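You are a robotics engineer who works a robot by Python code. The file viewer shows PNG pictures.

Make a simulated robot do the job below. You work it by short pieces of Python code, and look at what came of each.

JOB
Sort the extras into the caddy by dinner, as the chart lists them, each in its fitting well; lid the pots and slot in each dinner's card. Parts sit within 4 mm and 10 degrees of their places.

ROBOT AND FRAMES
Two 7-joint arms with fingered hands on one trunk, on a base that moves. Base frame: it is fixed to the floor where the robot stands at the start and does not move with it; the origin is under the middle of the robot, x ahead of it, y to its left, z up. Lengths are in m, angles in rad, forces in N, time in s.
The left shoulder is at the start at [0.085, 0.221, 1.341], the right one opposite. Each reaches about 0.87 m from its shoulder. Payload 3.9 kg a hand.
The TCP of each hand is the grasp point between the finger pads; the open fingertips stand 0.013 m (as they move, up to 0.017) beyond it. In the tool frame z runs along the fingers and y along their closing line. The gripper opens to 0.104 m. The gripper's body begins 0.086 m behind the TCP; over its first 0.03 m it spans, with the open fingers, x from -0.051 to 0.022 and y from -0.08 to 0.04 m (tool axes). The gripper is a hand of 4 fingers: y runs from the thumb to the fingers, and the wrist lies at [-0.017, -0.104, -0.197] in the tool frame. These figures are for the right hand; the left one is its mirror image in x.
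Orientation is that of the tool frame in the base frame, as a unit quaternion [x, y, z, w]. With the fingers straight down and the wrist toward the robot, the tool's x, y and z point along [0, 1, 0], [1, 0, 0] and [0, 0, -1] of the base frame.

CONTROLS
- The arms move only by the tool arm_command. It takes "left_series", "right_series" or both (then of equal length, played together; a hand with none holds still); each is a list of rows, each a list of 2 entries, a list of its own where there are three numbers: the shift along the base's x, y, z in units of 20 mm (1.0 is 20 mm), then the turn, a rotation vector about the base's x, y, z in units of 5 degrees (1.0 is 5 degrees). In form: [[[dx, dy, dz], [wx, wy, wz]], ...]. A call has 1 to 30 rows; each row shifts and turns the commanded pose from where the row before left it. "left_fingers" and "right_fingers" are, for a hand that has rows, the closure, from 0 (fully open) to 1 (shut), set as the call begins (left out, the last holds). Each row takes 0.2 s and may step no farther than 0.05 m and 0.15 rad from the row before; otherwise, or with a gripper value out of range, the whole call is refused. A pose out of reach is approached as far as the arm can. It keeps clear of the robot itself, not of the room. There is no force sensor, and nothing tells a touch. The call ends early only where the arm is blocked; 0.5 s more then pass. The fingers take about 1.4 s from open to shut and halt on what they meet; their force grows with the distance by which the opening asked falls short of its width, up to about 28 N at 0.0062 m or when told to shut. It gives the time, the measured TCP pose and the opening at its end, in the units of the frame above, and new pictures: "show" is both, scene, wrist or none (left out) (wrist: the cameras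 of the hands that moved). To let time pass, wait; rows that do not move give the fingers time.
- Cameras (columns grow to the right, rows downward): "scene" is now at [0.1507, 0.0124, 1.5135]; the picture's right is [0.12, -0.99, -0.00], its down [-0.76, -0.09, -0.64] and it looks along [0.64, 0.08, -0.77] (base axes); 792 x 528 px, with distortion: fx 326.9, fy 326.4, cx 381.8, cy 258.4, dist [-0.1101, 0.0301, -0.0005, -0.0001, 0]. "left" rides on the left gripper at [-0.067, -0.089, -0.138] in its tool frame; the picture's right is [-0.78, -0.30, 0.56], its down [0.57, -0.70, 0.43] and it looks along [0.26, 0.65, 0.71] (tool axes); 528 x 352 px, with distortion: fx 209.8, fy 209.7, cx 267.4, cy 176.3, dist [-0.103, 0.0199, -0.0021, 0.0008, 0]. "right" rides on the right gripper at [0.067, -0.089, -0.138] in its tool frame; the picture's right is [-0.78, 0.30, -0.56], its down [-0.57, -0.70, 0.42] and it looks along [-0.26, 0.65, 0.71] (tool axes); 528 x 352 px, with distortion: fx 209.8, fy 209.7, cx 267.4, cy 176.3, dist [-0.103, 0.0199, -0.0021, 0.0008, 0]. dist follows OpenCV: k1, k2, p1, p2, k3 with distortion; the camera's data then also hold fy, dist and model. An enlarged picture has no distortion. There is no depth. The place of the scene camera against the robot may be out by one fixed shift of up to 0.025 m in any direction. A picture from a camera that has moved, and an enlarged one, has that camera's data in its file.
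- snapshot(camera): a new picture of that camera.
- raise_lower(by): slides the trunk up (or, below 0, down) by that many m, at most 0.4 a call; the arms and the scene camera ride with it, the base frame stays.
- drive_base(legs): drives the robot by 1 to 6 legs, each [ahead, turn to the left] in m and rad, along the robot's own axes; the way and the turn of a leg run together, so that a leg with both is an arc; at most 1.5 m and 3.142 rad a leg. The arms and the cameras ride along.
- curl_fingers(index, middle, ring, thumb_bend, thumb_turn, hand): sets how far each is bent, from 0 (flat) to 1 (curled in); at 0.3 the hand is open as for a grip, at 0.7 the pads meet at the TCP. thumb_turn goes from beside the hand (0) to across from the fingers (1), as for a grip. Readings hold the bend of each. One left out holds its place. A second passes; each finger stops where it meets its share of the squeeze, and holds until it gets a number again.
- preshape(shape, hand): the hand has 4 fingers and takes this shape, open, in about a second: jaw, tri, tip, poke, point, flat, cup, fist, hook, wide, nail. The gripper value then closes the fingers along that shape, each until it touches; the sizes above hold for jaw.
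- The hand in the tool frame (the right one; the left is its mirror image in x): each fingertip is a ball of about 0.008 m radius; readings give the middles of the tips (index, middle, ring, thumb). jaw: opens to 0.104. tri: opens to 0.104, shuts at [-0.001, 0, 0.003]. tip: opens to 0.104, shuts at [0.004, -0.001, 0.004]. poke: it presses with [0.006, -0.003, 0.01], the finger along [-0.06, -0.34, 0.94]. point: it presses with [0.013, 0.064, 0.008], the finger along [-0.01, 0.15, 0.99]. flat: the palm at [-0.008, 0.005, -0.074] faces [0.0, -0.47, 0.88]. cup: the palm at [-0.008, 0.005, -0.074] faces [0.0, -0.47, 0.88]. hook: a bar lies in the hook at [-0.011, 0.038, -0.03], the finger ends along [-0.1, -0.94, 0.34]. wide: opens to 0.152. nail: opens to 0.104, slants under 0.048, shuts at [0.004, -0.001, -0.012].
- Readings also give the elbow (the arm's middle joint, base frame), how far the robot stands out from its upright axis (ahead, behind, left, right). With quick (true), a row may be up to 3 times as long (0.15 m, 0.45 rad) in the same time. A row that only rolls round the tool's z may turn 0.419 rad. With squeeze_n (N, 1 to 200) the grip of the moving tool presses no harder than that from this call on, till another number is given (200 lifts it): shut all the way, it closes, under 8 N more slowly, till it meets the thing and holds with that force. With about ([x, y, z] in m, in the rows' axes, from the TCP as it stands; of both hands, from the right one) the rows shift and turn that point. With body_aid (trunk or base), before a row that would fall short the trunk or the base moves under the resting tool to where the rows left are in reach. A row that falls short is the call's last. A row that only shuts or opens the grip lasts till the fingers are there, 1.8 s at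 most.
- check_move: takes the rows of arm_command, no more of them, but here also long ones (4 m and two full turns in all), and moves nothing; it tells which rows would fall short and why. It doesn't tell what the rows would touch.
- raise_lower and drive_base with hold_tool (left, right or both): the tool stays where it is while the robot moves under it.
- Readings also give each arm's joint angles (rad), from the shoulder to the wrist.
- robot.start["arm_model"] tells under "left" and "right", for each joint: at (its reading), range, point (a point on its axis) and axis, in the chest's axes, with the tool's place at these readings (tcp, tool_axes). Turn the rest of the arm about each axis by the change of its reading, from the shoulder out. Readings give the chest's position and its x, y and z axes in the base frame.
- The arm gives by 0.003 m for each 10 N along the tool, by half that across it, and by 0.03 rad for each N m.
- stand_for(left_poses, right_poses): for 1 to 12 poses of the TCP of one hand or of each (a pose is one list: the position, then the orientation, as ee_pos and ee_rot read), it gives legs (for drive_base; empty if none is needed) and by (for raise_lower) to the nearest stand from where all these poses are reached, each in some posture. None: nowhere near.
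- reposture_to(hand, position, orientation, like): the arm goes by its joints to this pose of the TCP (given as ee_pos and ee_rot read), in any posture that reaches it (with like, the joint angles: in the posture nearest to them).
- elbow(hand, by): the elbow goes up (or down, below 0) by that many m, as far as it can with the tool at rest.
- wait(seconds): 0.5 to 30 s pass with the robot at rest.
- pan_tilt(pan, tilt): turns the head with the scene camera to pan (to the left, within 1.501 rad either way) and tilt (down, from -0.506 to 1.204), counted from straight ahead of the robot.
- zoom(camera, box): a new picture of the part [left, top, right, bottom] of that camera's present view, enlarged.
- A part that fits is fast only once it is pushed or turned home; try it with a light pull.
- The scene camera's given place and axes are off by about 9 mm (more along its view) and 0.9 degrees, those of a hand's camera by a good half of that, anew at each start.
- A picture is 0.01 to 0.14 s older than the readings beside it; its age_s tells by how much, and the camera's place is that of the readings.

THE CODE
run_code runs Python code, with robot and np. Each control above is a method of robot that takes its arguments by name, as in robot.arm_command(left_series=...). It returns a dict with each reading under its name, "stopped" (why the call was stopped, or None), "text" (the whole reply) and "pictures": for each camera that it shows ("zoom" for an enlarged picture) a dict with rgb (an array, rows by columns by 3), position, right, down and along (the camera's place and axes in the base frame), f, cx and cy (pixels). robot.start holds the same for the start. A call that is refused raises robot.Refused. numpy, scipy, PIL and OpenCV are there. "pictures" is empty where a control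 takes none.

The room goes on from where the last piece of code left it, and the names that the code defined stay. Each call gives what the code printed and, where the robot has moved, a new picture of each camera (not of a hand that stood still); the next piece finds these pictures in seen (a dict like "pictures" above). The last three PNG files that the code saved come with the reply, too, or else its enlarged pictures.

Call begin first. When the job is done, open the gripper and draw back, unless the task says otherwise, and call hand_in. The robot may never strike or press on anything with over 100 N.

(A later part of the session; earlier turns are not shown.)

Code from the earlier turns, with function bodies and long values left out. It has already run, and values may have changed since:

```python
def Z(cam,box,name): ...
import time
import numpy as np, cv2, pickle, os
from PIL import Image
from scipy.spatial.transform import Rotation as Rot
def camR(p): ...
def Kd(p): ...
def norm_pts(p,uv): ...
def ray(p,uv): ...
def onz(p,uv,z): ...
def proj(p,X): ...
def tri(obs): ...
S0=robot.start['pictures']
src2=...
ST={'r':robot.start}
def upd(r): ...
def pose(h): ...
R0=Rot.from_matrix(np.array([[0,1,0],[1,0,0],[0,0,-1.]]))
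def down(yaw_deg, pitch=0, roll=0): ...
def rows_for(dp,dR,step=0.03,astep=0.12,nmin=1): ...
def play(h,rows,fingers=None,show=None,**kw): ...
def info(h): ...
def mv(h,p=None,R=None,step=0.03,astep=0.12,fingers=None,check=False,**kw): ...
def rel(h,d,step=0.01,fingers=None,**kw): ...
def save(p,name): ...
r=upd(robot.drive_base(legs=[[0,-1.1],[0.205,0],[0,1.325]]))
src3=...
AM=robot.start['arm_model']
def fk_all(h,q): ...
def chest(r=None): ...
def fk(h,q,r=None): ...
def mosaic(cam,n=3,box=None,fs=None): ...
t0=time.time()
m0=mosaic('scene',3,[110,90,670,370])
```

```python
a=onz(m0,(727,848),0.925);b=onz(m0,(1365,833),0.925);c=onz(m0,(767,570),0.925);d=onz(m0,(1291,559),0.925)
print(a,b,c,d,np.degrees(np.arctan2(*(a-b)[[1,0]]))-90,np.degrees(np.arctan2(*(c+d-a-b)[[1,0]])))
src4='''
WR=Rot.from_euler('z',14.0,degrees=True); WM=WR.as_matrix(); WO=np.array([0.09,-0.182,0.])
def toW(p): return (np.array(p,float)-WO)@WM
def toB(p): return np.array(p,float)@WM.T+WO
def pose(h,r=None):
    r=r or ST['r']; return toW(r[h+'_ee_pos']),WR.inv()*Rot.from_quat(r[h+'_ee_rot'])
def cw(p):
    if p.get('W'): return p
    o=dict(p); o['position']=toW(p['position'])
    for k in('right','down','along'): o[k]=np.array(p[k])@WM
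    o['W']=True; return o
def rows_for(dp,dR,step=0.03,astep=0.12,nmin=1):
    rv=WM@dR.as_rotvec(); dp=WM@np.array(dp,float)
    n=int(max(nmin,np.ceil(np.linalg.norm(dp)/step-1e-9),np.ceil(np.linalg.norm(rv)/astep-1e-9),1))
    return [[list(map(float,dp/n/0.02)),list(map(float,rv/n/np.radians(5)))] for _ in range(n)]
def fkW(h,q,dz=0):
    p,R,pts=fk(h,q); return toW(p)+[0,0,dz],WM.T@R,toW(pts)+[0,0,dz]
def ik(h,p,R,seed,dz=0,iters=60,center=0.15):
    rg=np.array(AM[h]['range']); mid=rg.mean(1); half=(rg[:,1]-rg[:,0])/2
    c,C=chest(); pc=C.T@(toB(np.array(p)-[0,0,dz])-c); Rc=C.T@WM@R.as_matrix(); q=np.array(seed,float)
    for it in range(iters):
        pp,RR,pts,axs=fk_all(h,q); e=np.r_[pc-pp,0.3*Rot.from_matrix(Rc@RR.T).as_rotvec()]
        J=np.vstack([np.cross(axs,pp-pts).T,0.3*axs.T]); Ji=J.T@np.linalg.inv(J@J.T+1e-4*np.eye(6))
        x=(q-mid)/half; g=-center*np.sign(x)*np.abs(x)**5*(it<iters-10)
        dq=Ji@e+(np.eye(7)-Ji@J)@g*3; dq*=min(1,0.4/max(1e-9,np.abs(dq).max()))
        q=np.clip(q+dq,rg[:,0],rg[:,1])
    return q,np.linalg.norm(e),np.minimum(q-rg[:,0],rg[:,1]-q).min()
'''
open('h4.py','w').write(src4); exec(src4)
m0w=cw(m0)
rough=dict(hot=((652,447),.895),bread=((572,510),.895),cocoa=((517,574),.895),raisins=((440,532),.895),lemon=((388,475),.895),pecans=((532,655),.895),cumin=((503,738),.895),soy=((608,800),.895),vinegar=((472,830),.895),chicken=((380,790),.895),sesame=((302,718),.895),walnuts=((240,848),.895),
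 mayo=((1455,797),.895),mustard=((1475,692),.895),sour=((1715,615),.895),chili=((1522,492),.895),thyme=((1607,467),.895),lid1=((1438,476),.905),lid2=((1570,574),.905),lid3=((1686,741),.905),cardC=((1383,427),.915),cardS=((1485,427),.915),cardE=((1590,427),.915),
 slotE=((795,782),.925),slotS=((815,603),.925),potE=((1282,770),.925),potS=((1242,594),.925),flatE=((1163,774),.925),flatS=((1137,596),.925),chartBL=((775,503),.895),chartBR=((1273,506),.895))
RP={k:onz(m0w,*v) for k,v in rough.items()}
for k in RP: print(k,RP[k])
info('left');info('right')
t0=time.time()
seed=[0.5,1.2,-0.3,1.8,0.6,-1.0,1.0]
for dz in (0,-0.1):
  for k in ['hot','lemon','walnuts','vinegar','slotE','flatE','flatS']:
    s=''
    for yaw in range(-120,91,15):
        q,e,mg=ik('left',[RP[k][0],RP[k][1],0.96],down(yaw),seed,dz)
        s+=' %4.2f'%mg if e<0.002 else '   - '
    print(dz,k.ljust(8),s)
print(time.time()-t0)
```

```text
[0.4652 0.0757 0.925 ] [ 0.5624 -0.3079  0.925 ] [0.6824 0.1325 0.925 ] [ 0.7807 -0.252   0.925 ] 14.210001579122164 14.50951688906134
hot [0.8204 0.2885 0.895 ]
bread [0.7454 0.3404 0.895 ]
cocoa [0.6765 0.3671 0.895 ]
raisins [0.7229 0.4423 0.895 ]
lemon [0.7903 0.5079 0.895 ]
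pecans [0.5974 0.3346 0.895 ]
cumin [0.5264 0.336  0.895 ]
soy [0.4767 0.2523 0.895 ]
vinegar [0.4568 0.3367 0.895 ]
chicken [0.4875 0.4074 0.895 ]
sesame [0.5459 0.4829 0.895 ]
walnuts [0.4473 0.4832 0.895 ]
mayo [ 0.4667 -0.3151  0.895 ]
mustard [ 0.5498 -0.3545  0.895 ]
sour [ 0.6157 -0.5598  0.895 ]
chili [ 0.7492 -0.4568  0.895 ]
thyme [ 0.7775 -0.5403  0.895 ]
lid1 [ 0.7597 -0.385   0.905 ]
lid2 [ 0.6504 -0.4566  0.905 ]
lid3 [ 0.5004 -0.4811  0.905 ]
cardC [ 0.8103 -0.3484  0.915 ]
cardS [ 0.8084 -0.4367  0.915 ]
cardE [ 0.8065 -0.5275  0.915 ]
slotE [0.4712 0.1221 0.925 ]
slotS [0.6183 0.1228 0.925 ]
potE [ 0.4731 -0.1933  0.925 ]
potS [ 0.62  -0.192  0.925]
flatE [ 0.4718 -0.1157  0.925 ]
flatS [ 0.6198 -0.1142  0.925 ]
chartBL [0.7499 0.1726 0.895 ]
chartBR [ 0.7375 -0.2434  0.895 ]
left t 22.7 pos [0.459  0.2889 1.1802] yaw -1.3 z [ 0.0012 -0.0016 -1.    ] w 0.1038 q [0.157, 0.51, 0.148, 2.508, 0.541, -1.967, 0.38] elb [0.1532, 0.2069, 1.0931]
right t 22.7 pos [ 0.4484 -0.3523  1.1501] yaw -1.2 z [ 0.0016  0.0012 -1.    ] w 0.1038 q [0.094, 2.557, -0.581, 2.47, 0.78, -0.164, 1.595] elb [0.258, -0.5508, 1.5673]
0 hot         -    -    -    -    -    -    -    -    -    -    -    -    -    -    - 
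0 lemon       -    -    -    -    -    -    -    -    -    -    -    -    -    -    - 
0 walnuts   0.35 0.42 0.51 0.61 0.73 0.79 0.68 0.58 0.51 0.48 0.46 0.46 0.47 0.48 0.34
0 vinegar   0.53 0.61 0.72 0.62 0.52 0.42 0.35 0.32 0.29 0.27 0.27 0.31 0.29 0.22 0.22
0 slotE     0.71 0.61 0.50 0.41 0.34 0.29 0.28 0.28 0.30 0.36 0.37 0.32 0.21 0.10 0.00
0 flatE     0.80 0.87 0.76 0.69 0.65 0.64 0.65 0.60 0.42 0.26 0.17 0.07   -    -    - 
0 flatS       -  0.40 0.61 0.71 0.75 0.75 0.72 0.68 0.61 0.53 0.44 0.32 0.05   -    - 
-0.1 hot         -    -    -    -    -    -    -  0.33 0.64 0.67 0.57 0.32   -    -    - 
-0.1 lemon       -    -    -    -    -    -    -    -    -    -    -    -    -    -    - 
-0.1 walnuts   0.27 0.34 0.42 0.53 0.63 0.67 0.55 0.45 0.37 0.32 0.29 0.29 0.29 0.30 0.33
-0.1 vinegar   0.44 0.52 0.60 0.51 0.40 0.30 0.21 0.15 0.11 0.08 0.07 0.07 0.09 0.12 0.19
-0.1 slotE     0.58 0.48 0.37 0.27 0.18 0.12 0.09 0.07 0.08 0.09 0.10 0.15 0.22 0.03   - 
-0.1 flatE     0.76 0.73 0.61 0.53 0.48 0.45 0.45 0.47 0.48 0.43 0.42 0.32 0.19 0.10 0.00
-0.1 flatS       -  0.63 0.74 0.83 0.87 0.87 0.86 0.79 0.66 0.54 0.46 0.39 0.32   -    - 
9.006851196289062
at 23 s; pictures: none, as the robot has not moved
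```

```python
s1=cw(ST['r']['pictures']['scene']); s0=cw(S0['scene'])
res=[tri([(s0,a),(s1,b)]) for a,b in [((284,437),(248,429)),((550,406),(522,428)),((268,424),(227,416)),((247,405),(197,398)),((575,387),(547,413)),((607,362),(583,398))]]
for x in res: print(x)
print('floor edge',onz(s1,(380,430),0.0),onz(s1,(380,430),0.15),'base front',onz(s1,(380,477),0.3))
```

```text
(array([0.4038, 0.5293, 0.1006]), [1.2, 1.2])
(array([ 0.3779, -0.5677,  0.12  ]), [0.3, 0.3])
(array([0.4081, 0.5351, 0.3083]), [0.8, 0.8])
(array([0.4026, 0.5244, 0.5592]), [0.8, 0.8])
(array([ 0.3936, -0.6006,  0.297 ]), [0.1, 0.1])
(array([ 0.3986, -0.6287,  0.4963]), [9.2, 9.2])
floor edge [ 0.4157 -0.0024  0.    ] [ 0.3895 -0.0026  0.15  ] base front [ 0.2205 -0.0001  0.3   ]
at 23 s; pictures: none, as the robot has not moved
```

```python
r=upd(robot.drive_base(legs=[[0.07,0.0]])); print(r['robot x, y, heading'],toW(r['chest position']))
def repost(h,p,R,seed=None):
    q,e,mg=ik(h,p,R,seed if seed is not None else [0.5,1.2,-0.3,1.8,0.6,-1.0,1.0])
    print('ik',q,e,mg)
    r=upd(robot.reposture_to(hand=h,position=list(map(float,toB(p))),orientation=list(map(float,(WR*R).as_quat())),like=list(map(float,q))))
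    info(h); return r
r=repost('left',[0.54,0.33,1.17],down(-20))
r=repost('right',[0.54,-0.33,1.17],down(20))
print(r['text'])
```

```text
[0.1572, -0.1649, 0.22] [ 0.0761 -0.0022  1.335 ]
ik [-0.3551  1.3338  0.4636  2.3818  1.3268 -1.1776  0.2998] 4.562327213568164e-16 0.13146016995443865
left t 26.4 pos [0.5411 0.3306 1.1704] yaw -20.2 z [-0.0009  0.0018 -1.    ] w 0.1038 q [-0.321, 1.326, 0.436, 2.37, 1.321, -1.194, 0.293] elb [0.0922, 0.34, 1.2762]
ik [-0.2589  1.4848  0.3273  2.3547  1.3625 -1.0668  0.3551] 2.866704367104739e-16 0.15852570919931352
right t 28.8 pos [ 0.54   -0.3291  1.1711] yaw 20.2 z [ 0.0027  0.003  -1.    ] w 0.1038 q [-0.248, 1.463, 0.332, 2.356, 1.361, -1.091, 0.346] elb [0.338, -0.6534, 1.307]
time_s: 28.8
left_ee_pos: [0.5351, 0.2693, 1.1705]
left_ee_rot: [0.744, 0.668, 0.0, -0.001]
left_width: 0.1038
left_shape: jaw
left_bend: [0.3, 0.3, 0.3, 0.3, 0.98]
left_fingertips: [[-0.0119, 0.0589, 0.0036], [0.0111, 0.0607, 0.0041], [0.0352, 0.0599, 0.0003], [0.0004, -0.0599, -0.0001]]
left_joint angles: [-0.319, 1.326, 0.44, 2.372, 1.325, -1.197, 0.297]
left_elbow: [0.0938, 0.3408, 1.2747]
right_ee_pos: [0.6936, -0.3707, 1.1711]
right_ee_rot: [0.468, 0.884, 0.002, 0.0]
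right_width: 0.1038
right_shape: jaw
right_bend: [0.3, 0.3, 0.3, 0.3, 0.98]
right_fingertips: [[0.0119, 0.0585, 0.0032], [-0.0111, 0.0605, 0.0037], [-0.0348, 0.06, 0.0001], [0.0005, -0.0597, 0.0016]]
right_joint angles: [-0.248, 1.463, 0.332, 2.356, 1.361, -1.091, 0.346]
right_elbow: [0.338, -0.6534, 1.307]
trunk travel left (down, up): [-0.787, 0.153]
robot x, y, heading: [0.1569, -0.165, 0.22]
stands out: [0.557, 0.235, 0.58, 0.583]
chest position: [0.1601, -0.1676, 1.3329]
chest axes: [[0.9758, 0.2184, -0.0001], [-0.2184, 0.9758, 0.0], [0.0001, 0.0, 1.0]]
head pan, tilt: [0.002, 0.901]
at 29 s; pictures: scene, right, left
```

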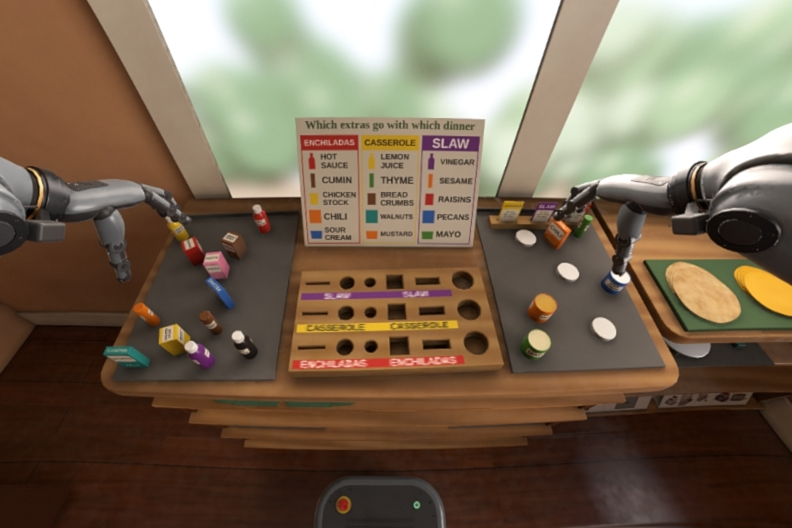

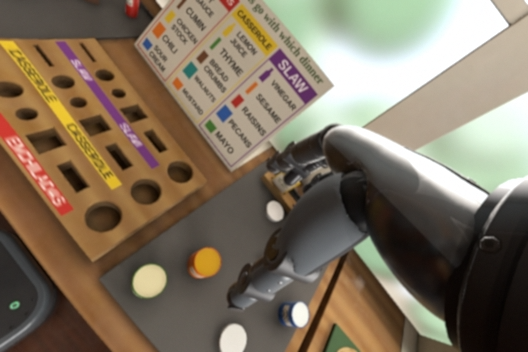

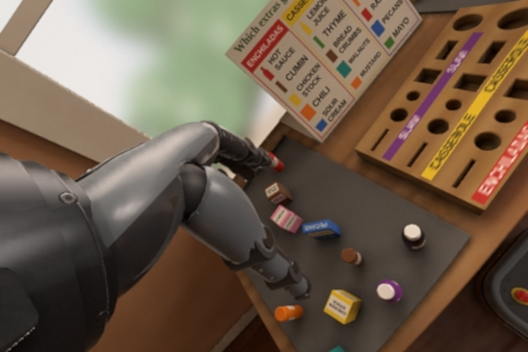

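```python
src5='''
def snap(cam): return cw(robot.snapshot(camera=cam)['pictures'][cam])
CAMT={'left':(np.array([-0.067,-0.089,-0.138]),),'right':(np.array([0.067,-0.089,-0.138]),)}
def box_for(p,pts,cam,pad=4):
    W,H=(792,528) if cam=='scene' else (528,352)
    pts=np.array(pts,float); Xc=(pts-p['position'])@camR(p)
    ok=(Xc[:,2]>0.01)&(np.hypot(Xc[:,0],Xc[:,1])<1.9*Xc[:,2])
    uv=proj(p,pts[ok]); ins=(uv[:,0]>-15)&(uv[:,0]<W+15)&(uv[:,1]>-15)&(uv[:,1]<H+15); uv=uv[ins]
    return [max(0,uv[:,0].min()-pad),max(0,uv[:,1].min()-pad),min(W,uv[:,0].max()+pad),min(H,uv[:,1].max()+pad)]
def grid(u0,u1,v0,v1,z,n=15): return np.array([[u,v,zz] for u in np.linspace(u0,u1,n) for v in np.linspace(v0,v1,n) for zz in np.atleast_1d(z)])
def view(cam,pts,n=2,raw=None):
    raw=raw or snap(cam)
    return cw(mosaic(cam,n,box_for(raw,pts,cam)))
def sheet(ims,name,w=1500,cols=3):
    cwid=w//cols; t=[]
    for im in ims:
        im=im['rgb'] if isinstance(im,dict) else im
        s=cwid/im.shape[1]; t.append(cv2.resize(im,(cwid,int(im.shape[0]*s)),interpolation=cv2.INTER_AREA if s<1 else cv2.INTER_CUBIC))
    rows=[]
    for i in range(0,len(t),cols):
        hh=max(x.shape[0] for x in t[i:i+cols]); row=np.zeros((hh,cwid*cols,3),np.uint8)
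        for j,x in enumerate(t[i:i+cols]): row[:x.shape[0],j*cwid:(j+1)*cwid]=x
        rows.append(row)
    save(np.vstack(rows),name)
'''
open('h5.py','w').write(src5); exec(src5)
CAD=grid(0.42,0.66,-0.235,0.165,0.925)
CV=[]
t0=time.time()
Lposes=[([0.56,0.17,1.10],(-20,0,0)),([0.56,0.10,1.06],(-55,0,0)),([0.55,0.02,1.10],(-85,0,0)),([0.58,0.05,1.06],(-30,-15,0)),([0.60,0.08,1.10],(0,0,0)),([0.60,0.12,1.12],(25,0,0))]
for p,o in Lposes:
    txt=mv('left',p,down(*o),check=True)
    if 'every row' not in txt: print(p,o,txt); continue
    r=mv('left',p,down(*o)); info('left'); upd(robot.wait(seconds=0.5))
    CV.append(view('left',CAD,2))
print(time.time()-t0)
sheet(CV,'a')
```

```text
left t 31.1 pos [0.561  0.1719 1.0989] yaw -20.2 z [-0.0009  0.0018 -1.    ] w 0.1038 q [0.305, 1.281, -0.508, 2.449, 0.792, -1.18, 0.813] elb [0.2036, 0.3476, 1.2545]
left t 33.4 pos [0.558  0.0996 1.0603] yaw -55.0 z [-0.0023  0.0016 -1.    ] w 0.1038 q [0.496, 1.141, -0.702, 2.297, 1.077, -1.023, 0.18] elb [0.2519, 0.3334, 1.2295]
left t 35.3 pos [0.5493 0.0197 1.0998] yaw -84.9 z [-0.002   0.0002 -1.    ] w 0.1038 q [0.784, 0.939, -0.763, 2.145, 1.454, -1.187, -0.288] elb [0.3328, 0.2974, 1.235]
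left t 38.3 pos [0.5806 0.0522 1.0607] yaw -30.0 z [-0.2211  0.1301 -0.9665] w 0.1038 q [0.808, 0.862, -0.925, 2.11, 0.915, -1.44, 0.754] elb [0.3517, 0.2849, 1.2205]
left t 40.3 pos [0.5995 0.0787 1.0999] yaw 0.1 z [-0.0019 -0.004  -1.    ] w 0.1038 q [0.73, 0.904, -0.909, 2.253, 0.529, -1.576, 1.295] elb [0.329, 0.296, 1.2152]
left t 42.1 pos [0.5996 0.12   1.1205] yaw 24.9 z [ 0.0074 -0.0036 -1.    ] w 0.1038 q [0.745, 0.866, -0.866, 2.25, 0.506, -1.885, 1.609] elb [0.3368, 0.2851, 1.2118]
38.02875781059265
at 43 s; pictures: scene, left, a.png
```

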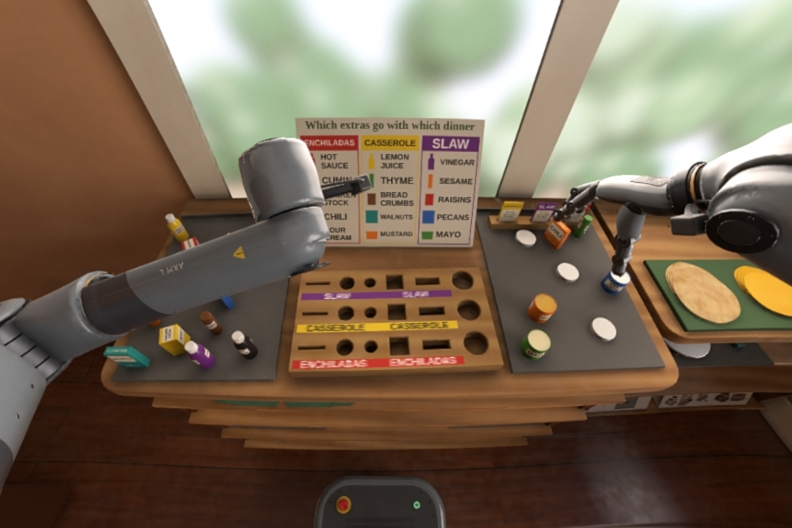

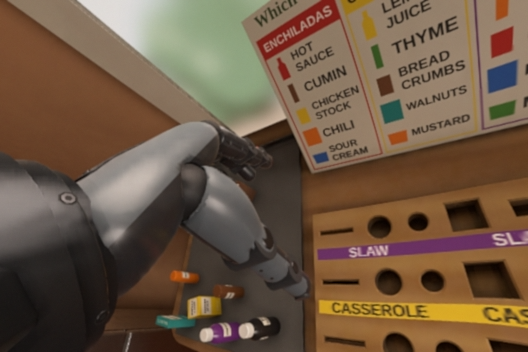

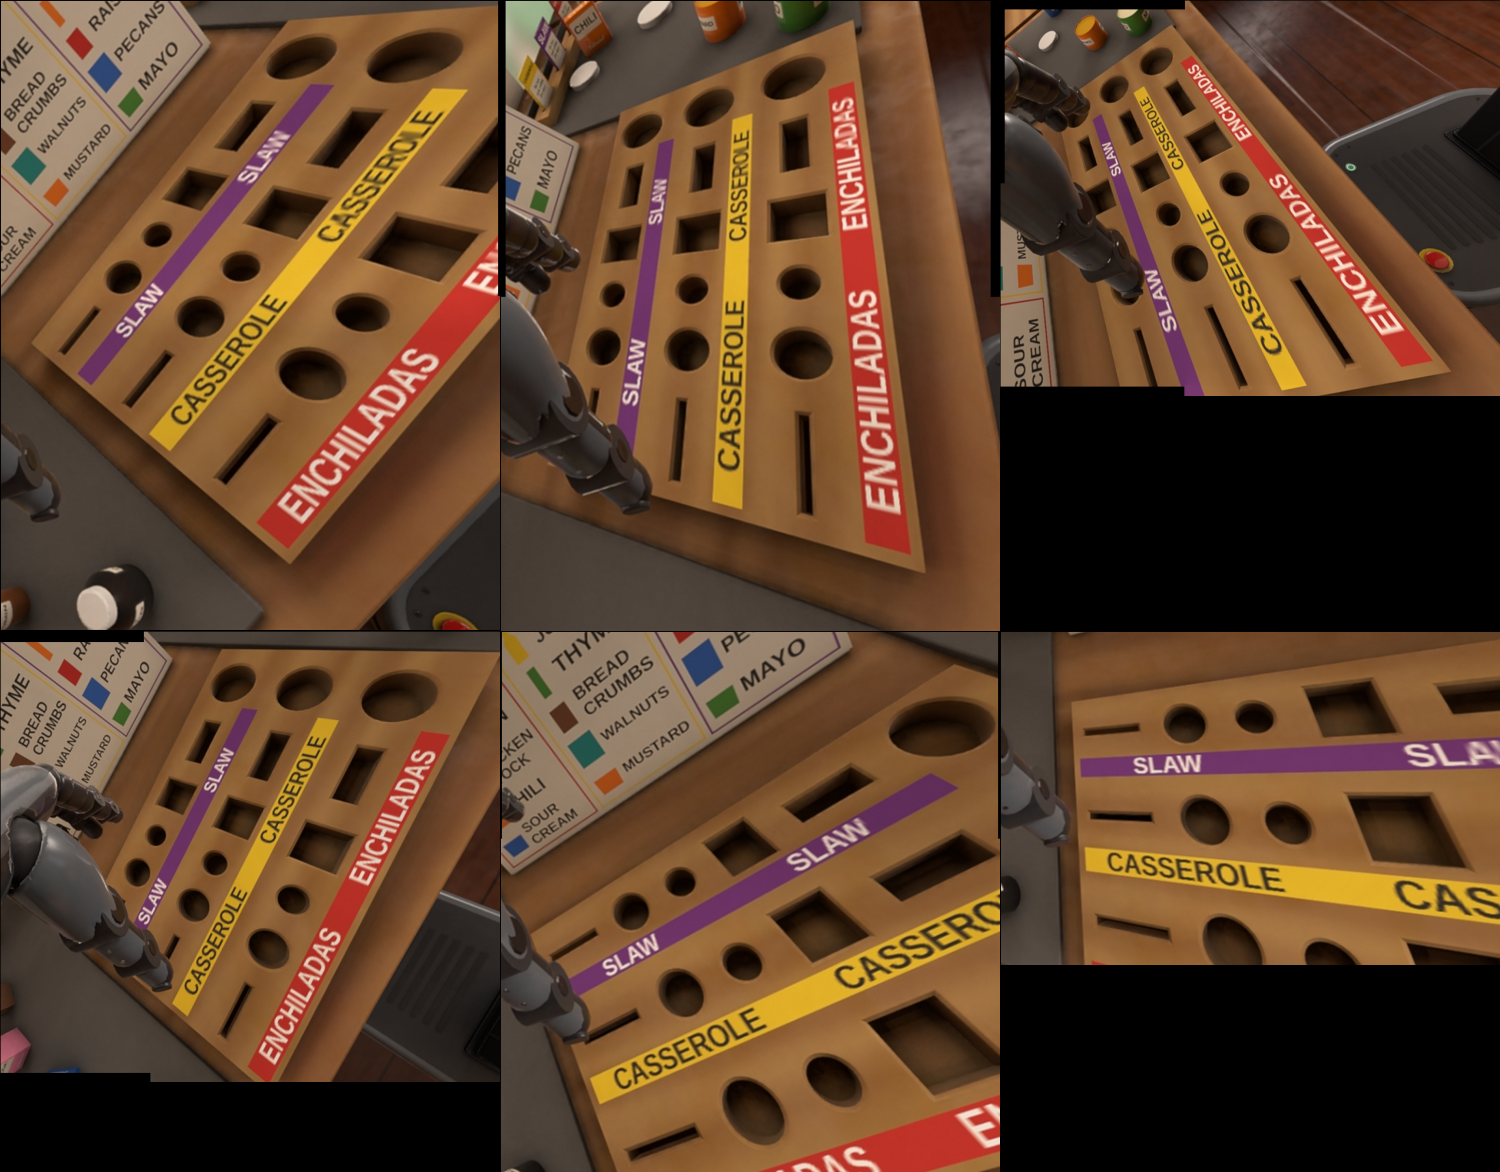

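```python
def collect(h,poses):
    for p,o in poses:
        txt=mv(h,p,down(*o),check=True)
        if 'every row' not in txt: print(p,o,txt[:200]); continue
        r=mv(h,p,down(*o)); info(h); upd(robot.wait(seconds=0.5))
        CV.append(view(h,CAD,2))
t0=time.time()
collect('left',[([0.56,0.10,1.10],(0,25,0)),([0.55,0.10,1.08],(-40,30,0)),([0.54,0.0,1.08],(-40,10,-25)),([0.55,0.14,1.08],(-40,0,25)),([0.53,0.10,1.03],(-70,20,15)),([0.56,-0.05,1.04],(-40,0,0)),([0.52,0.05,1.17],(-50,-10,-15)),([0.54,0.12,1.06],(-110,0,0))])
r=mv('left',[0.54,0.33,1.17],down(-20)); info('left')
print(time.time()-t0)
sheet(CV[6:],'a',cols=4)
```

```text
left t 44.3 pos [0.5604 0.1008 1.0991] yaw 0.4 z [ 0.4207  0.0058 -0.9072] w 0.1038 q [0.546, 1.105, -1.162, 2.459, -0.204, -1.438, 1.567] elb [0.2602, 0.3231, 1.2198]
left t 46.4 pos [0.5505 0.0996 1.079 ] yaw -40.4 z [ 0.3805 -0.3261 -0.8654] w 0.1038 q [0.314, 1.477, -0.96, 2.279, -0.567, -0.267, 1.733] elb [0.179, 0.355, 1.2942]
left t 49.0 pos [ 0.5406 -0.0009  1.0811] yaw -36.0 z [-0.1303 -0.4297 -0.8935] w 0.1038 q [1.227, 1.306, -1.672, 2.281, 0.515, -0.291, 1.428] elb [0.3139, 0.3341, 1.3537]
left t 51.8 pos [0.5493 0.1409 1.0794] yaw -40.0 z [ 0.2671  0.323  -0.9079] w 0.1038 q [1.658, 1.426, -2.135, 2.51, 0.293, -0.935, 1.169] elb [0.2951, 0.3308, 1.4256]
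left t 54.2 pos [0.5306 0.1021 1.0303] yaw -75.5 z [ 0.3428 -0.2404 -0.9081] w 0.1038 q [0.581, 1.48, -1.225, 2.131, -0.6, 0.115, 1.367] elb [0.2129, 0.3557, 1.3114]
left t 56.5 pos [ 0.561  -0.0525  1.0396] yaw -39.8 z [-0.0057  0.0045 -1.    ] w 0.1038 q [1.857, 0.803, -2.171, 2.122, 0.52, -0.557, 1.73] elb [0.4333, 0.2128, 1.4495]
left t 58.8 pos [0.5188 0.0503 1.1696] yaw -52.5 z [-0.3034 -0.0282 -0.9524] w 0.1039 q [2.131, 1.304, -2.023, 2.278, 2.08, -0.609, 0.271] elb [0.3119, 0.2837, 1.5124]
left t 61.5 pos [0.5418 0.1195 1.0603] yaw -110.1 z [ 0.004  -0.0075 -1.    ] w 0.1039 q [1.553, 1.278, -1.698, 1.976, 2.353, -0.89, -1.295] elb [0.3377, 0.3176, 1.4129]
left t 65.2 pos [0.5396 0.3304 1.1694] yaw -20.2 z [-0.0017 -0.0054 -1.    ] w 0.1039 q [1.653, 2.171, -1.785, 2.45, 1.51, -0.716, 0.328] elb [0.0852, 0.3225, 1.4285]
56.150224447250366
at 65 s; pictures: scene, left, a.png
```

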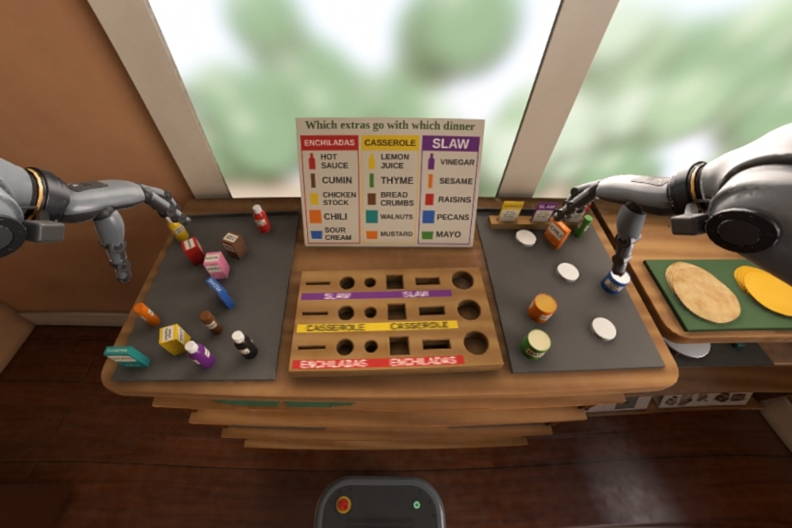

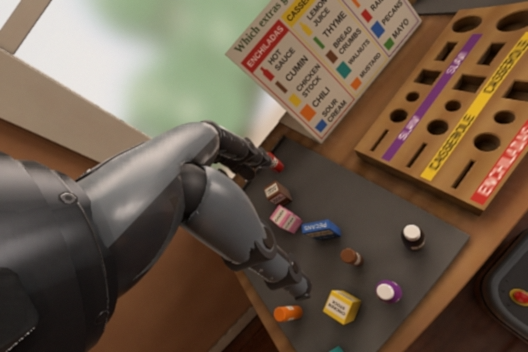

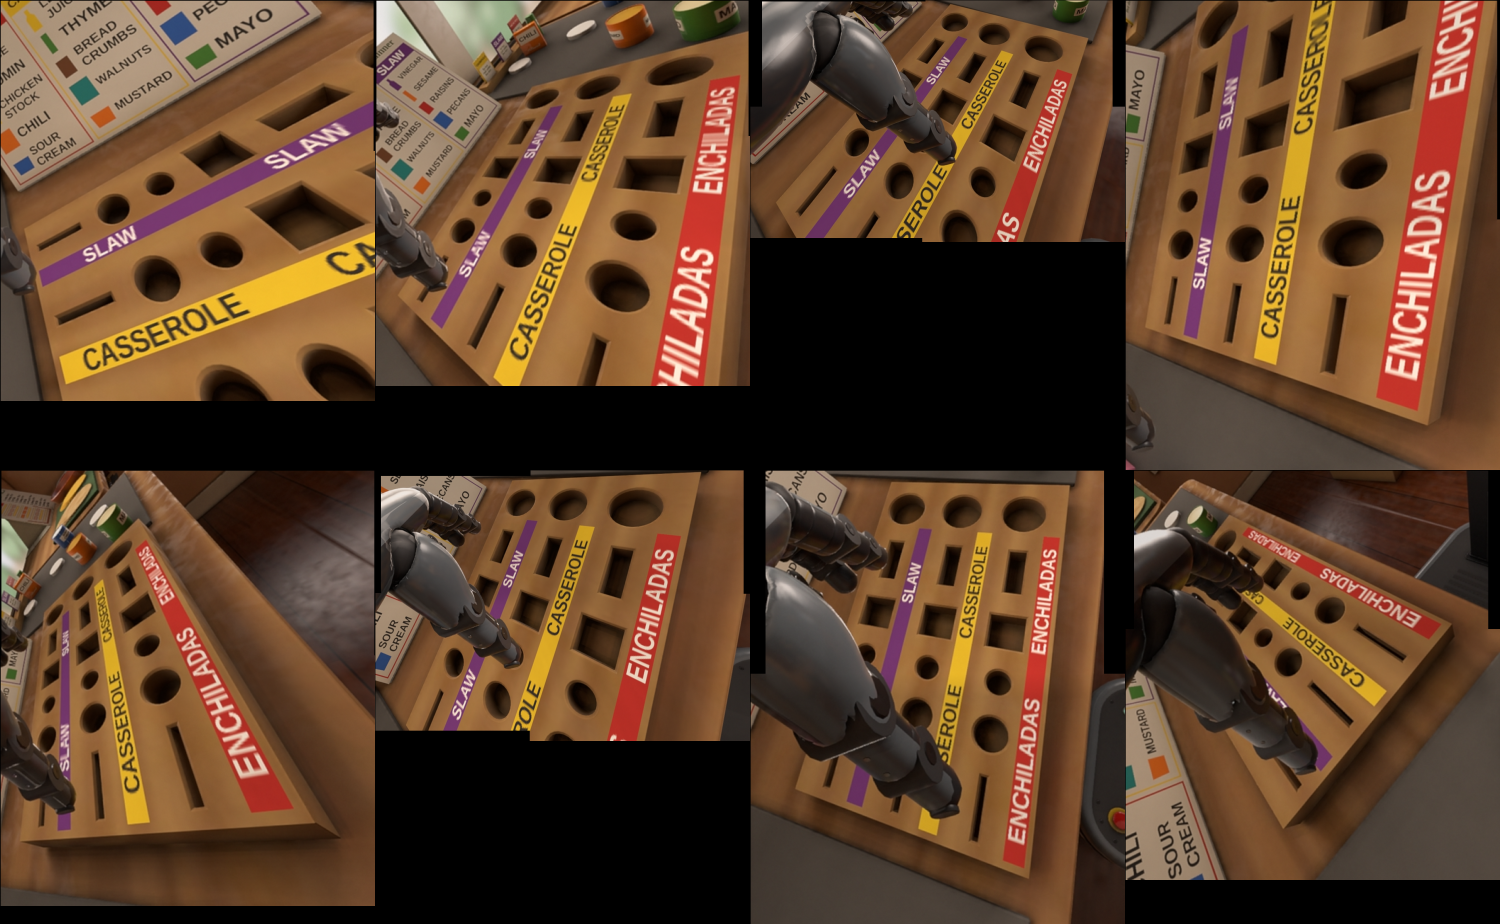

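```python
nL=len(CV)
allp=Lposes+[([0.56,0.10,1.10],(0,25,0)),([0.55,0.10,1.08],(-40,30,0)),([0.54,0.0,1.08],(-40,10,-25)),([0.55,0.14,1.08],(-40,0,25)),([0.53,0.10,1.03],(-70,20,15)),([0.56,-0.05,1.04],(-40,0,0)),([0.52,0.05,1.17],(-50,-10,-15)),([0.54,0.12,1.06],(-110,0,0))]
t0=time.time()
collect('right',[([p[0],-p[1]-0.05,p[2]],(-o[0],o[1],-o[2])) for p,o in allp])
r=mv('right',[0.54,-0.33,1.17],down(20)); info('right')
print(time.time()-t0)
sheet(CV[nL:],'a',cols=5)
```

```text
right t 66.7 pos [ 0.5597 -0.2205  1.1   ] yaw 20.1 z [-0.0027 -0.003  -1.    ] w 0.1038 q [0.288, 1.354, -0.469, 2.409, 0.89, -1.082, 0.723] elb [0.4113, -0.6209, 1.273]
right t 68.7 pos [ 0.5617 -0.1492  1.0585] yaw 54.9 z [-0.0043 -0.0046 -1.    ] w 0.1038 q [0.496, 1.187, -0.67, 2.255, 1.197, -0.991, 0.045] elb [0.4546, -0.5851, 1.2416]
right t 70.8 pos [ 0.5491 -0.0691  1.1012] yaw 84.9 z [ 0.  0. -1.] w 0.1038 q [0.768, 0.984, -0.728, 2.135, 1.536, -1.203, -0.393] elb [0.512, -0.5273, 1.2403]
right t 73.4 pos [ 0.58   -0.1     1.0584] yaw 30.1 z [-0.2258 -0.1253 -0.9661] w 0.1038 q [0.791, 0.918, -0.904, 2.115, 0.963, -1.396, 0.67] elb [0.5192, -0.5087, 1.2302]
right t 75.4 pos [ 0.6019 -0.1302  1.1012] yaw -0.4 z [ 0.0007  0.0056 -1.    ] w 0.1038 q [0.695, 0.974, -0.862, 2.262, 0.571, -1.496, 1.218] elb [0.5002, -0.5299, 1.2207]
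right t 77.1 pos [ 0.5976 -0.1709  1.1201] yaw -25.3 z [ 0.0027 -0.001  -1.    ] w 0.1038 q [0.71, 0.937, -0.829, 2.26, 0.531, -1.808, 1.543] elb [0.5057, -0.5182, 1.2201]
right t 79.3 pos [ 0.562  -0.1494  1.1004] yaw 0.1 z [ 0.4233  0.0042 -0.906 ] w 0.1038 q [0.435, 1.203, -1.047, 2.471, -0.19, -1.269, 1.529] elb [0.4391, -0.5938, 1.231]
right t 81.4 pos [ 0.5499 -0.1495  1.0785] yaw 40.1 z [ 0.3765  0.3234 -0.8682] w 0.1038 q [0.14, 1.466, -0.759, 2.243, -0.464, -0.127, 1.588] elb [0.3828, -0.6388, 1.2871]
right t 84.1 pos [ 0.5395 -0.0503  1.0825] yaw 35.8 z [-0.1256  0.4279 -0.895 ] w 0.1038 q [1.414, 1.361, -1.897, 2.255, 0.456, -0.129, 1.489] elb [0.5091, -0.5581, 1.3868]
right t 86.8 pos [ 0.549  -0.1899  1.0797] yaw 39.8 z [ 0.2693 -0.3211 -0.908 ] w 0.1038 q [1.717, 1.503, -2.222, 2.484, 0.269, -0.805, 1.105] elb [0.4751, -0.5737, 1.4341]
right t 89.5 pos [ 0.5298 -0.1512  1.0291] yaw 75.3 z [ 0.3468  0.2373 -0.9074] w 0.1038 q [0.543, 1.515, -1.187, 2.105, -0.424, 0.209, 1.166] elb [0.4213, -0.6214, 1.3134]
right t 92.6 pos [ 0.5597 -0.0004  1.0401] yaw 39.8 z [-0.0006  0.0028 -1.    ] w 0.1038 q [1.974, 0.81, -2.342, 2.115, 0.316, -0.401, 1.92] elb [0.559, -0.39, 1.4772]
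right t 95.9 pos [ 0.5212 -0.1023  1.1692] yaw 52.7 z [-0.3068  0.0347 -0.9512] w 0.1038 q [2.14, 1.34, -2.049, 2.232, 2.208, -0.654, 0.065] elb [0.4807, -0.5194, 1.5112]
right t 98.8 pos [ 0.5391 -0.1703  1.0613] yaw 109.8 z [ 0.0022 -0.0039 -1.    ] w 0.1038 q [1.602, 1.286, -1.758, 1.925, 2.416, -0.949, -1.403] elb [0.5221, -0.5284, 1.4196]
right t 102.6 pos [ 0.5391 -0.3305  1.1704] yaw 19.8 z [-0.0003  0.0057 -1.    ] w 0.1038 q [1.791, 2.086, -1.909, 2.438, 1.459, -0.726, 0.386] elb [0.3285, -0.6357, 1.4267]
113.35949444770813
at 103 s; pictures: scene, a.png
```

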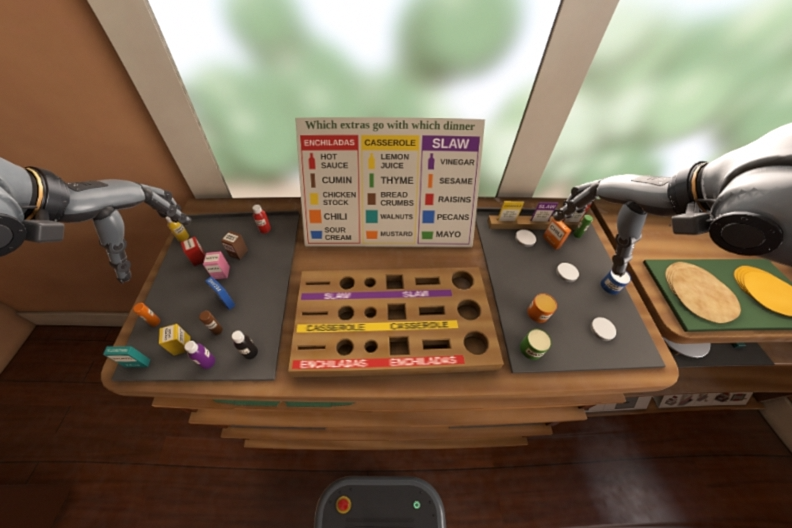

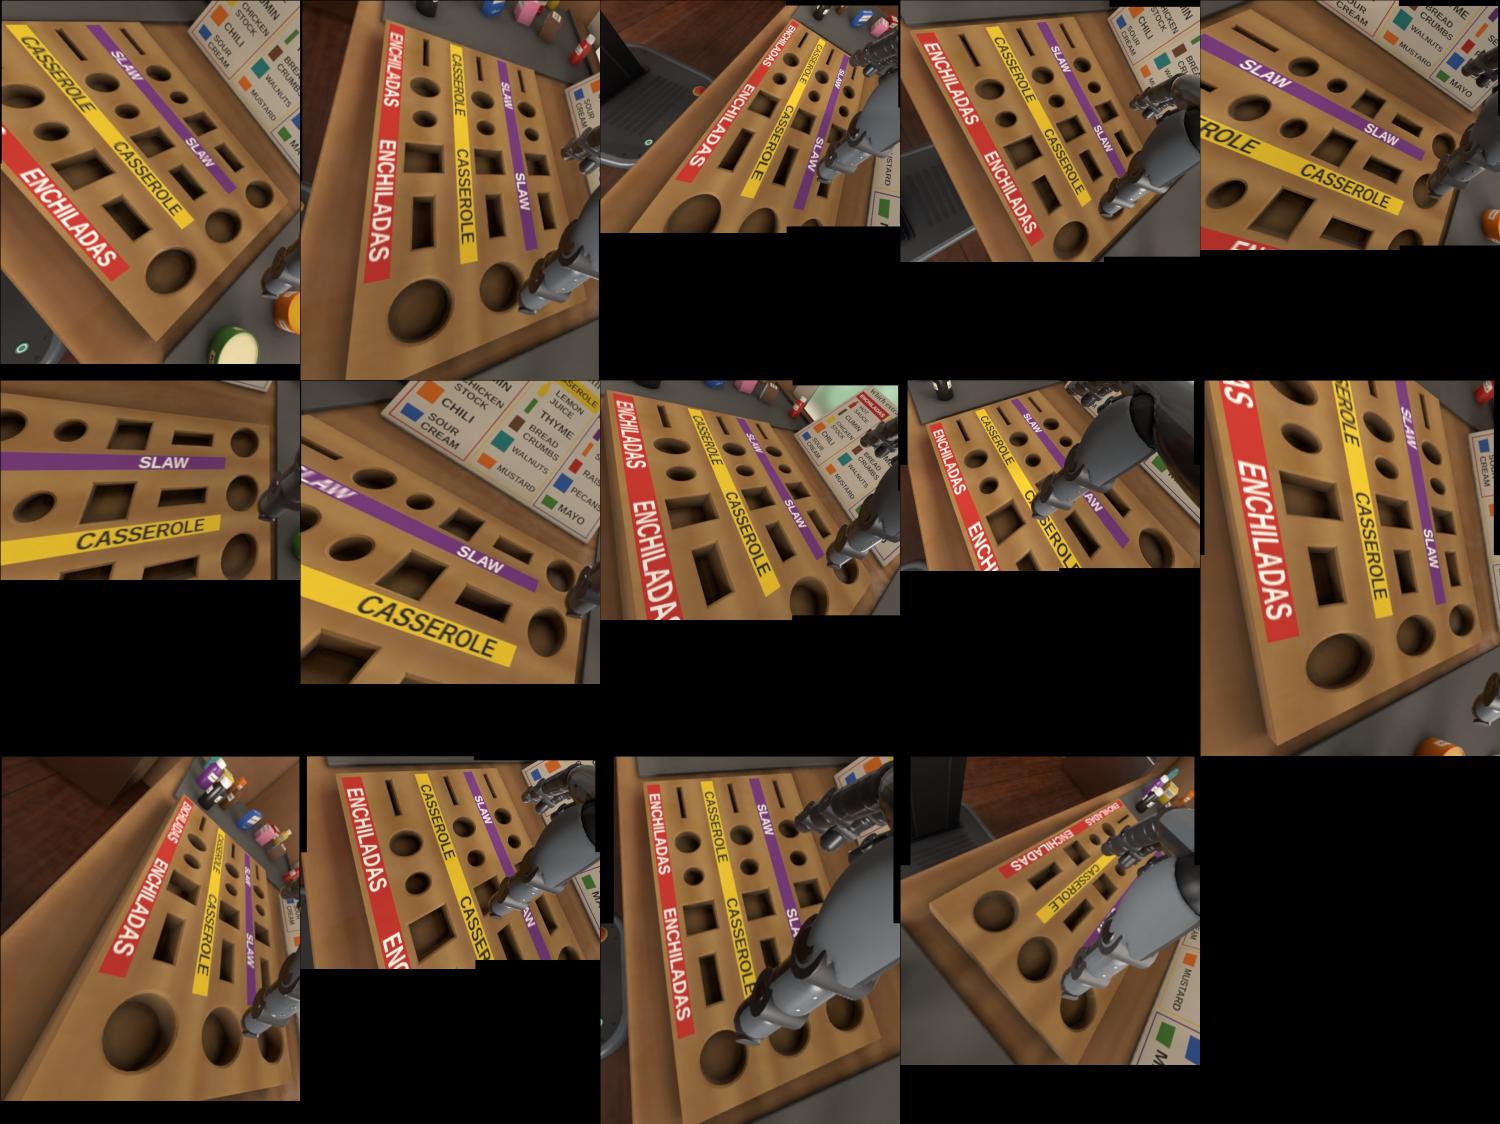

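```python
SV=view('scene',CAD,4)
pickle.dump((CV,SV),open('cv.pkl','wb'))
src6='''
def rect(p,u0,u1,v0,v1,z,res=0.0004):
    # top view: rows = decreasing u, cols = decreasing v
    us=np.arange(u1,u0,-res); vs=np.arange(v1,v0,-res); V,U=np.meshgrid(vs,us)
    Xc=(np.stack([U,V,np.full_like(U,z)],-1)-p['position'])@camR(p)
    zc=np.where(Xc[...,2]>1e-3,Xc[...,2],1e-9); x=Xc[...,0]/zc; y=Xc[...,1]/zc
    if 'dist' in p:
        k=p['dist']; r2=x*x+y*y; s=1+k[0]*r2+k[1]*r2*r2; x,y=x*s+2*k[2]*x*y+k[3]*(r2+2*x*x),y*s+k[2]*(r2+2*y*y)+2*k[3]*x*y
    mx=np.clip(x*p['f']+p['cx'],-1e4,1e4).astype(np.float32); my=np.clip(y*p.get('fy',p['f'])+p['cy'],-1e4,1e4).astype(np.float32)
    return cv2.remap(p['rgb'],mx,my,cv2.INTER_CUBIC)
'''
open('h6.py','w').write(src6); exec(src6)
RB=(0.41,0.67,-0.25,0.18)
ref=rect(SV,*RB,0.925); print(SV['f'],ref.shape)
save(ref,'a'); sheet([rect(CV[i],*RB,0.925) for i in (0,1,3,15,17,26)],'b',cols=2,w=1400)
```

```text
1284.55 (651, 1075, 3)
at 103 s; pictures: a.png, b.png
```

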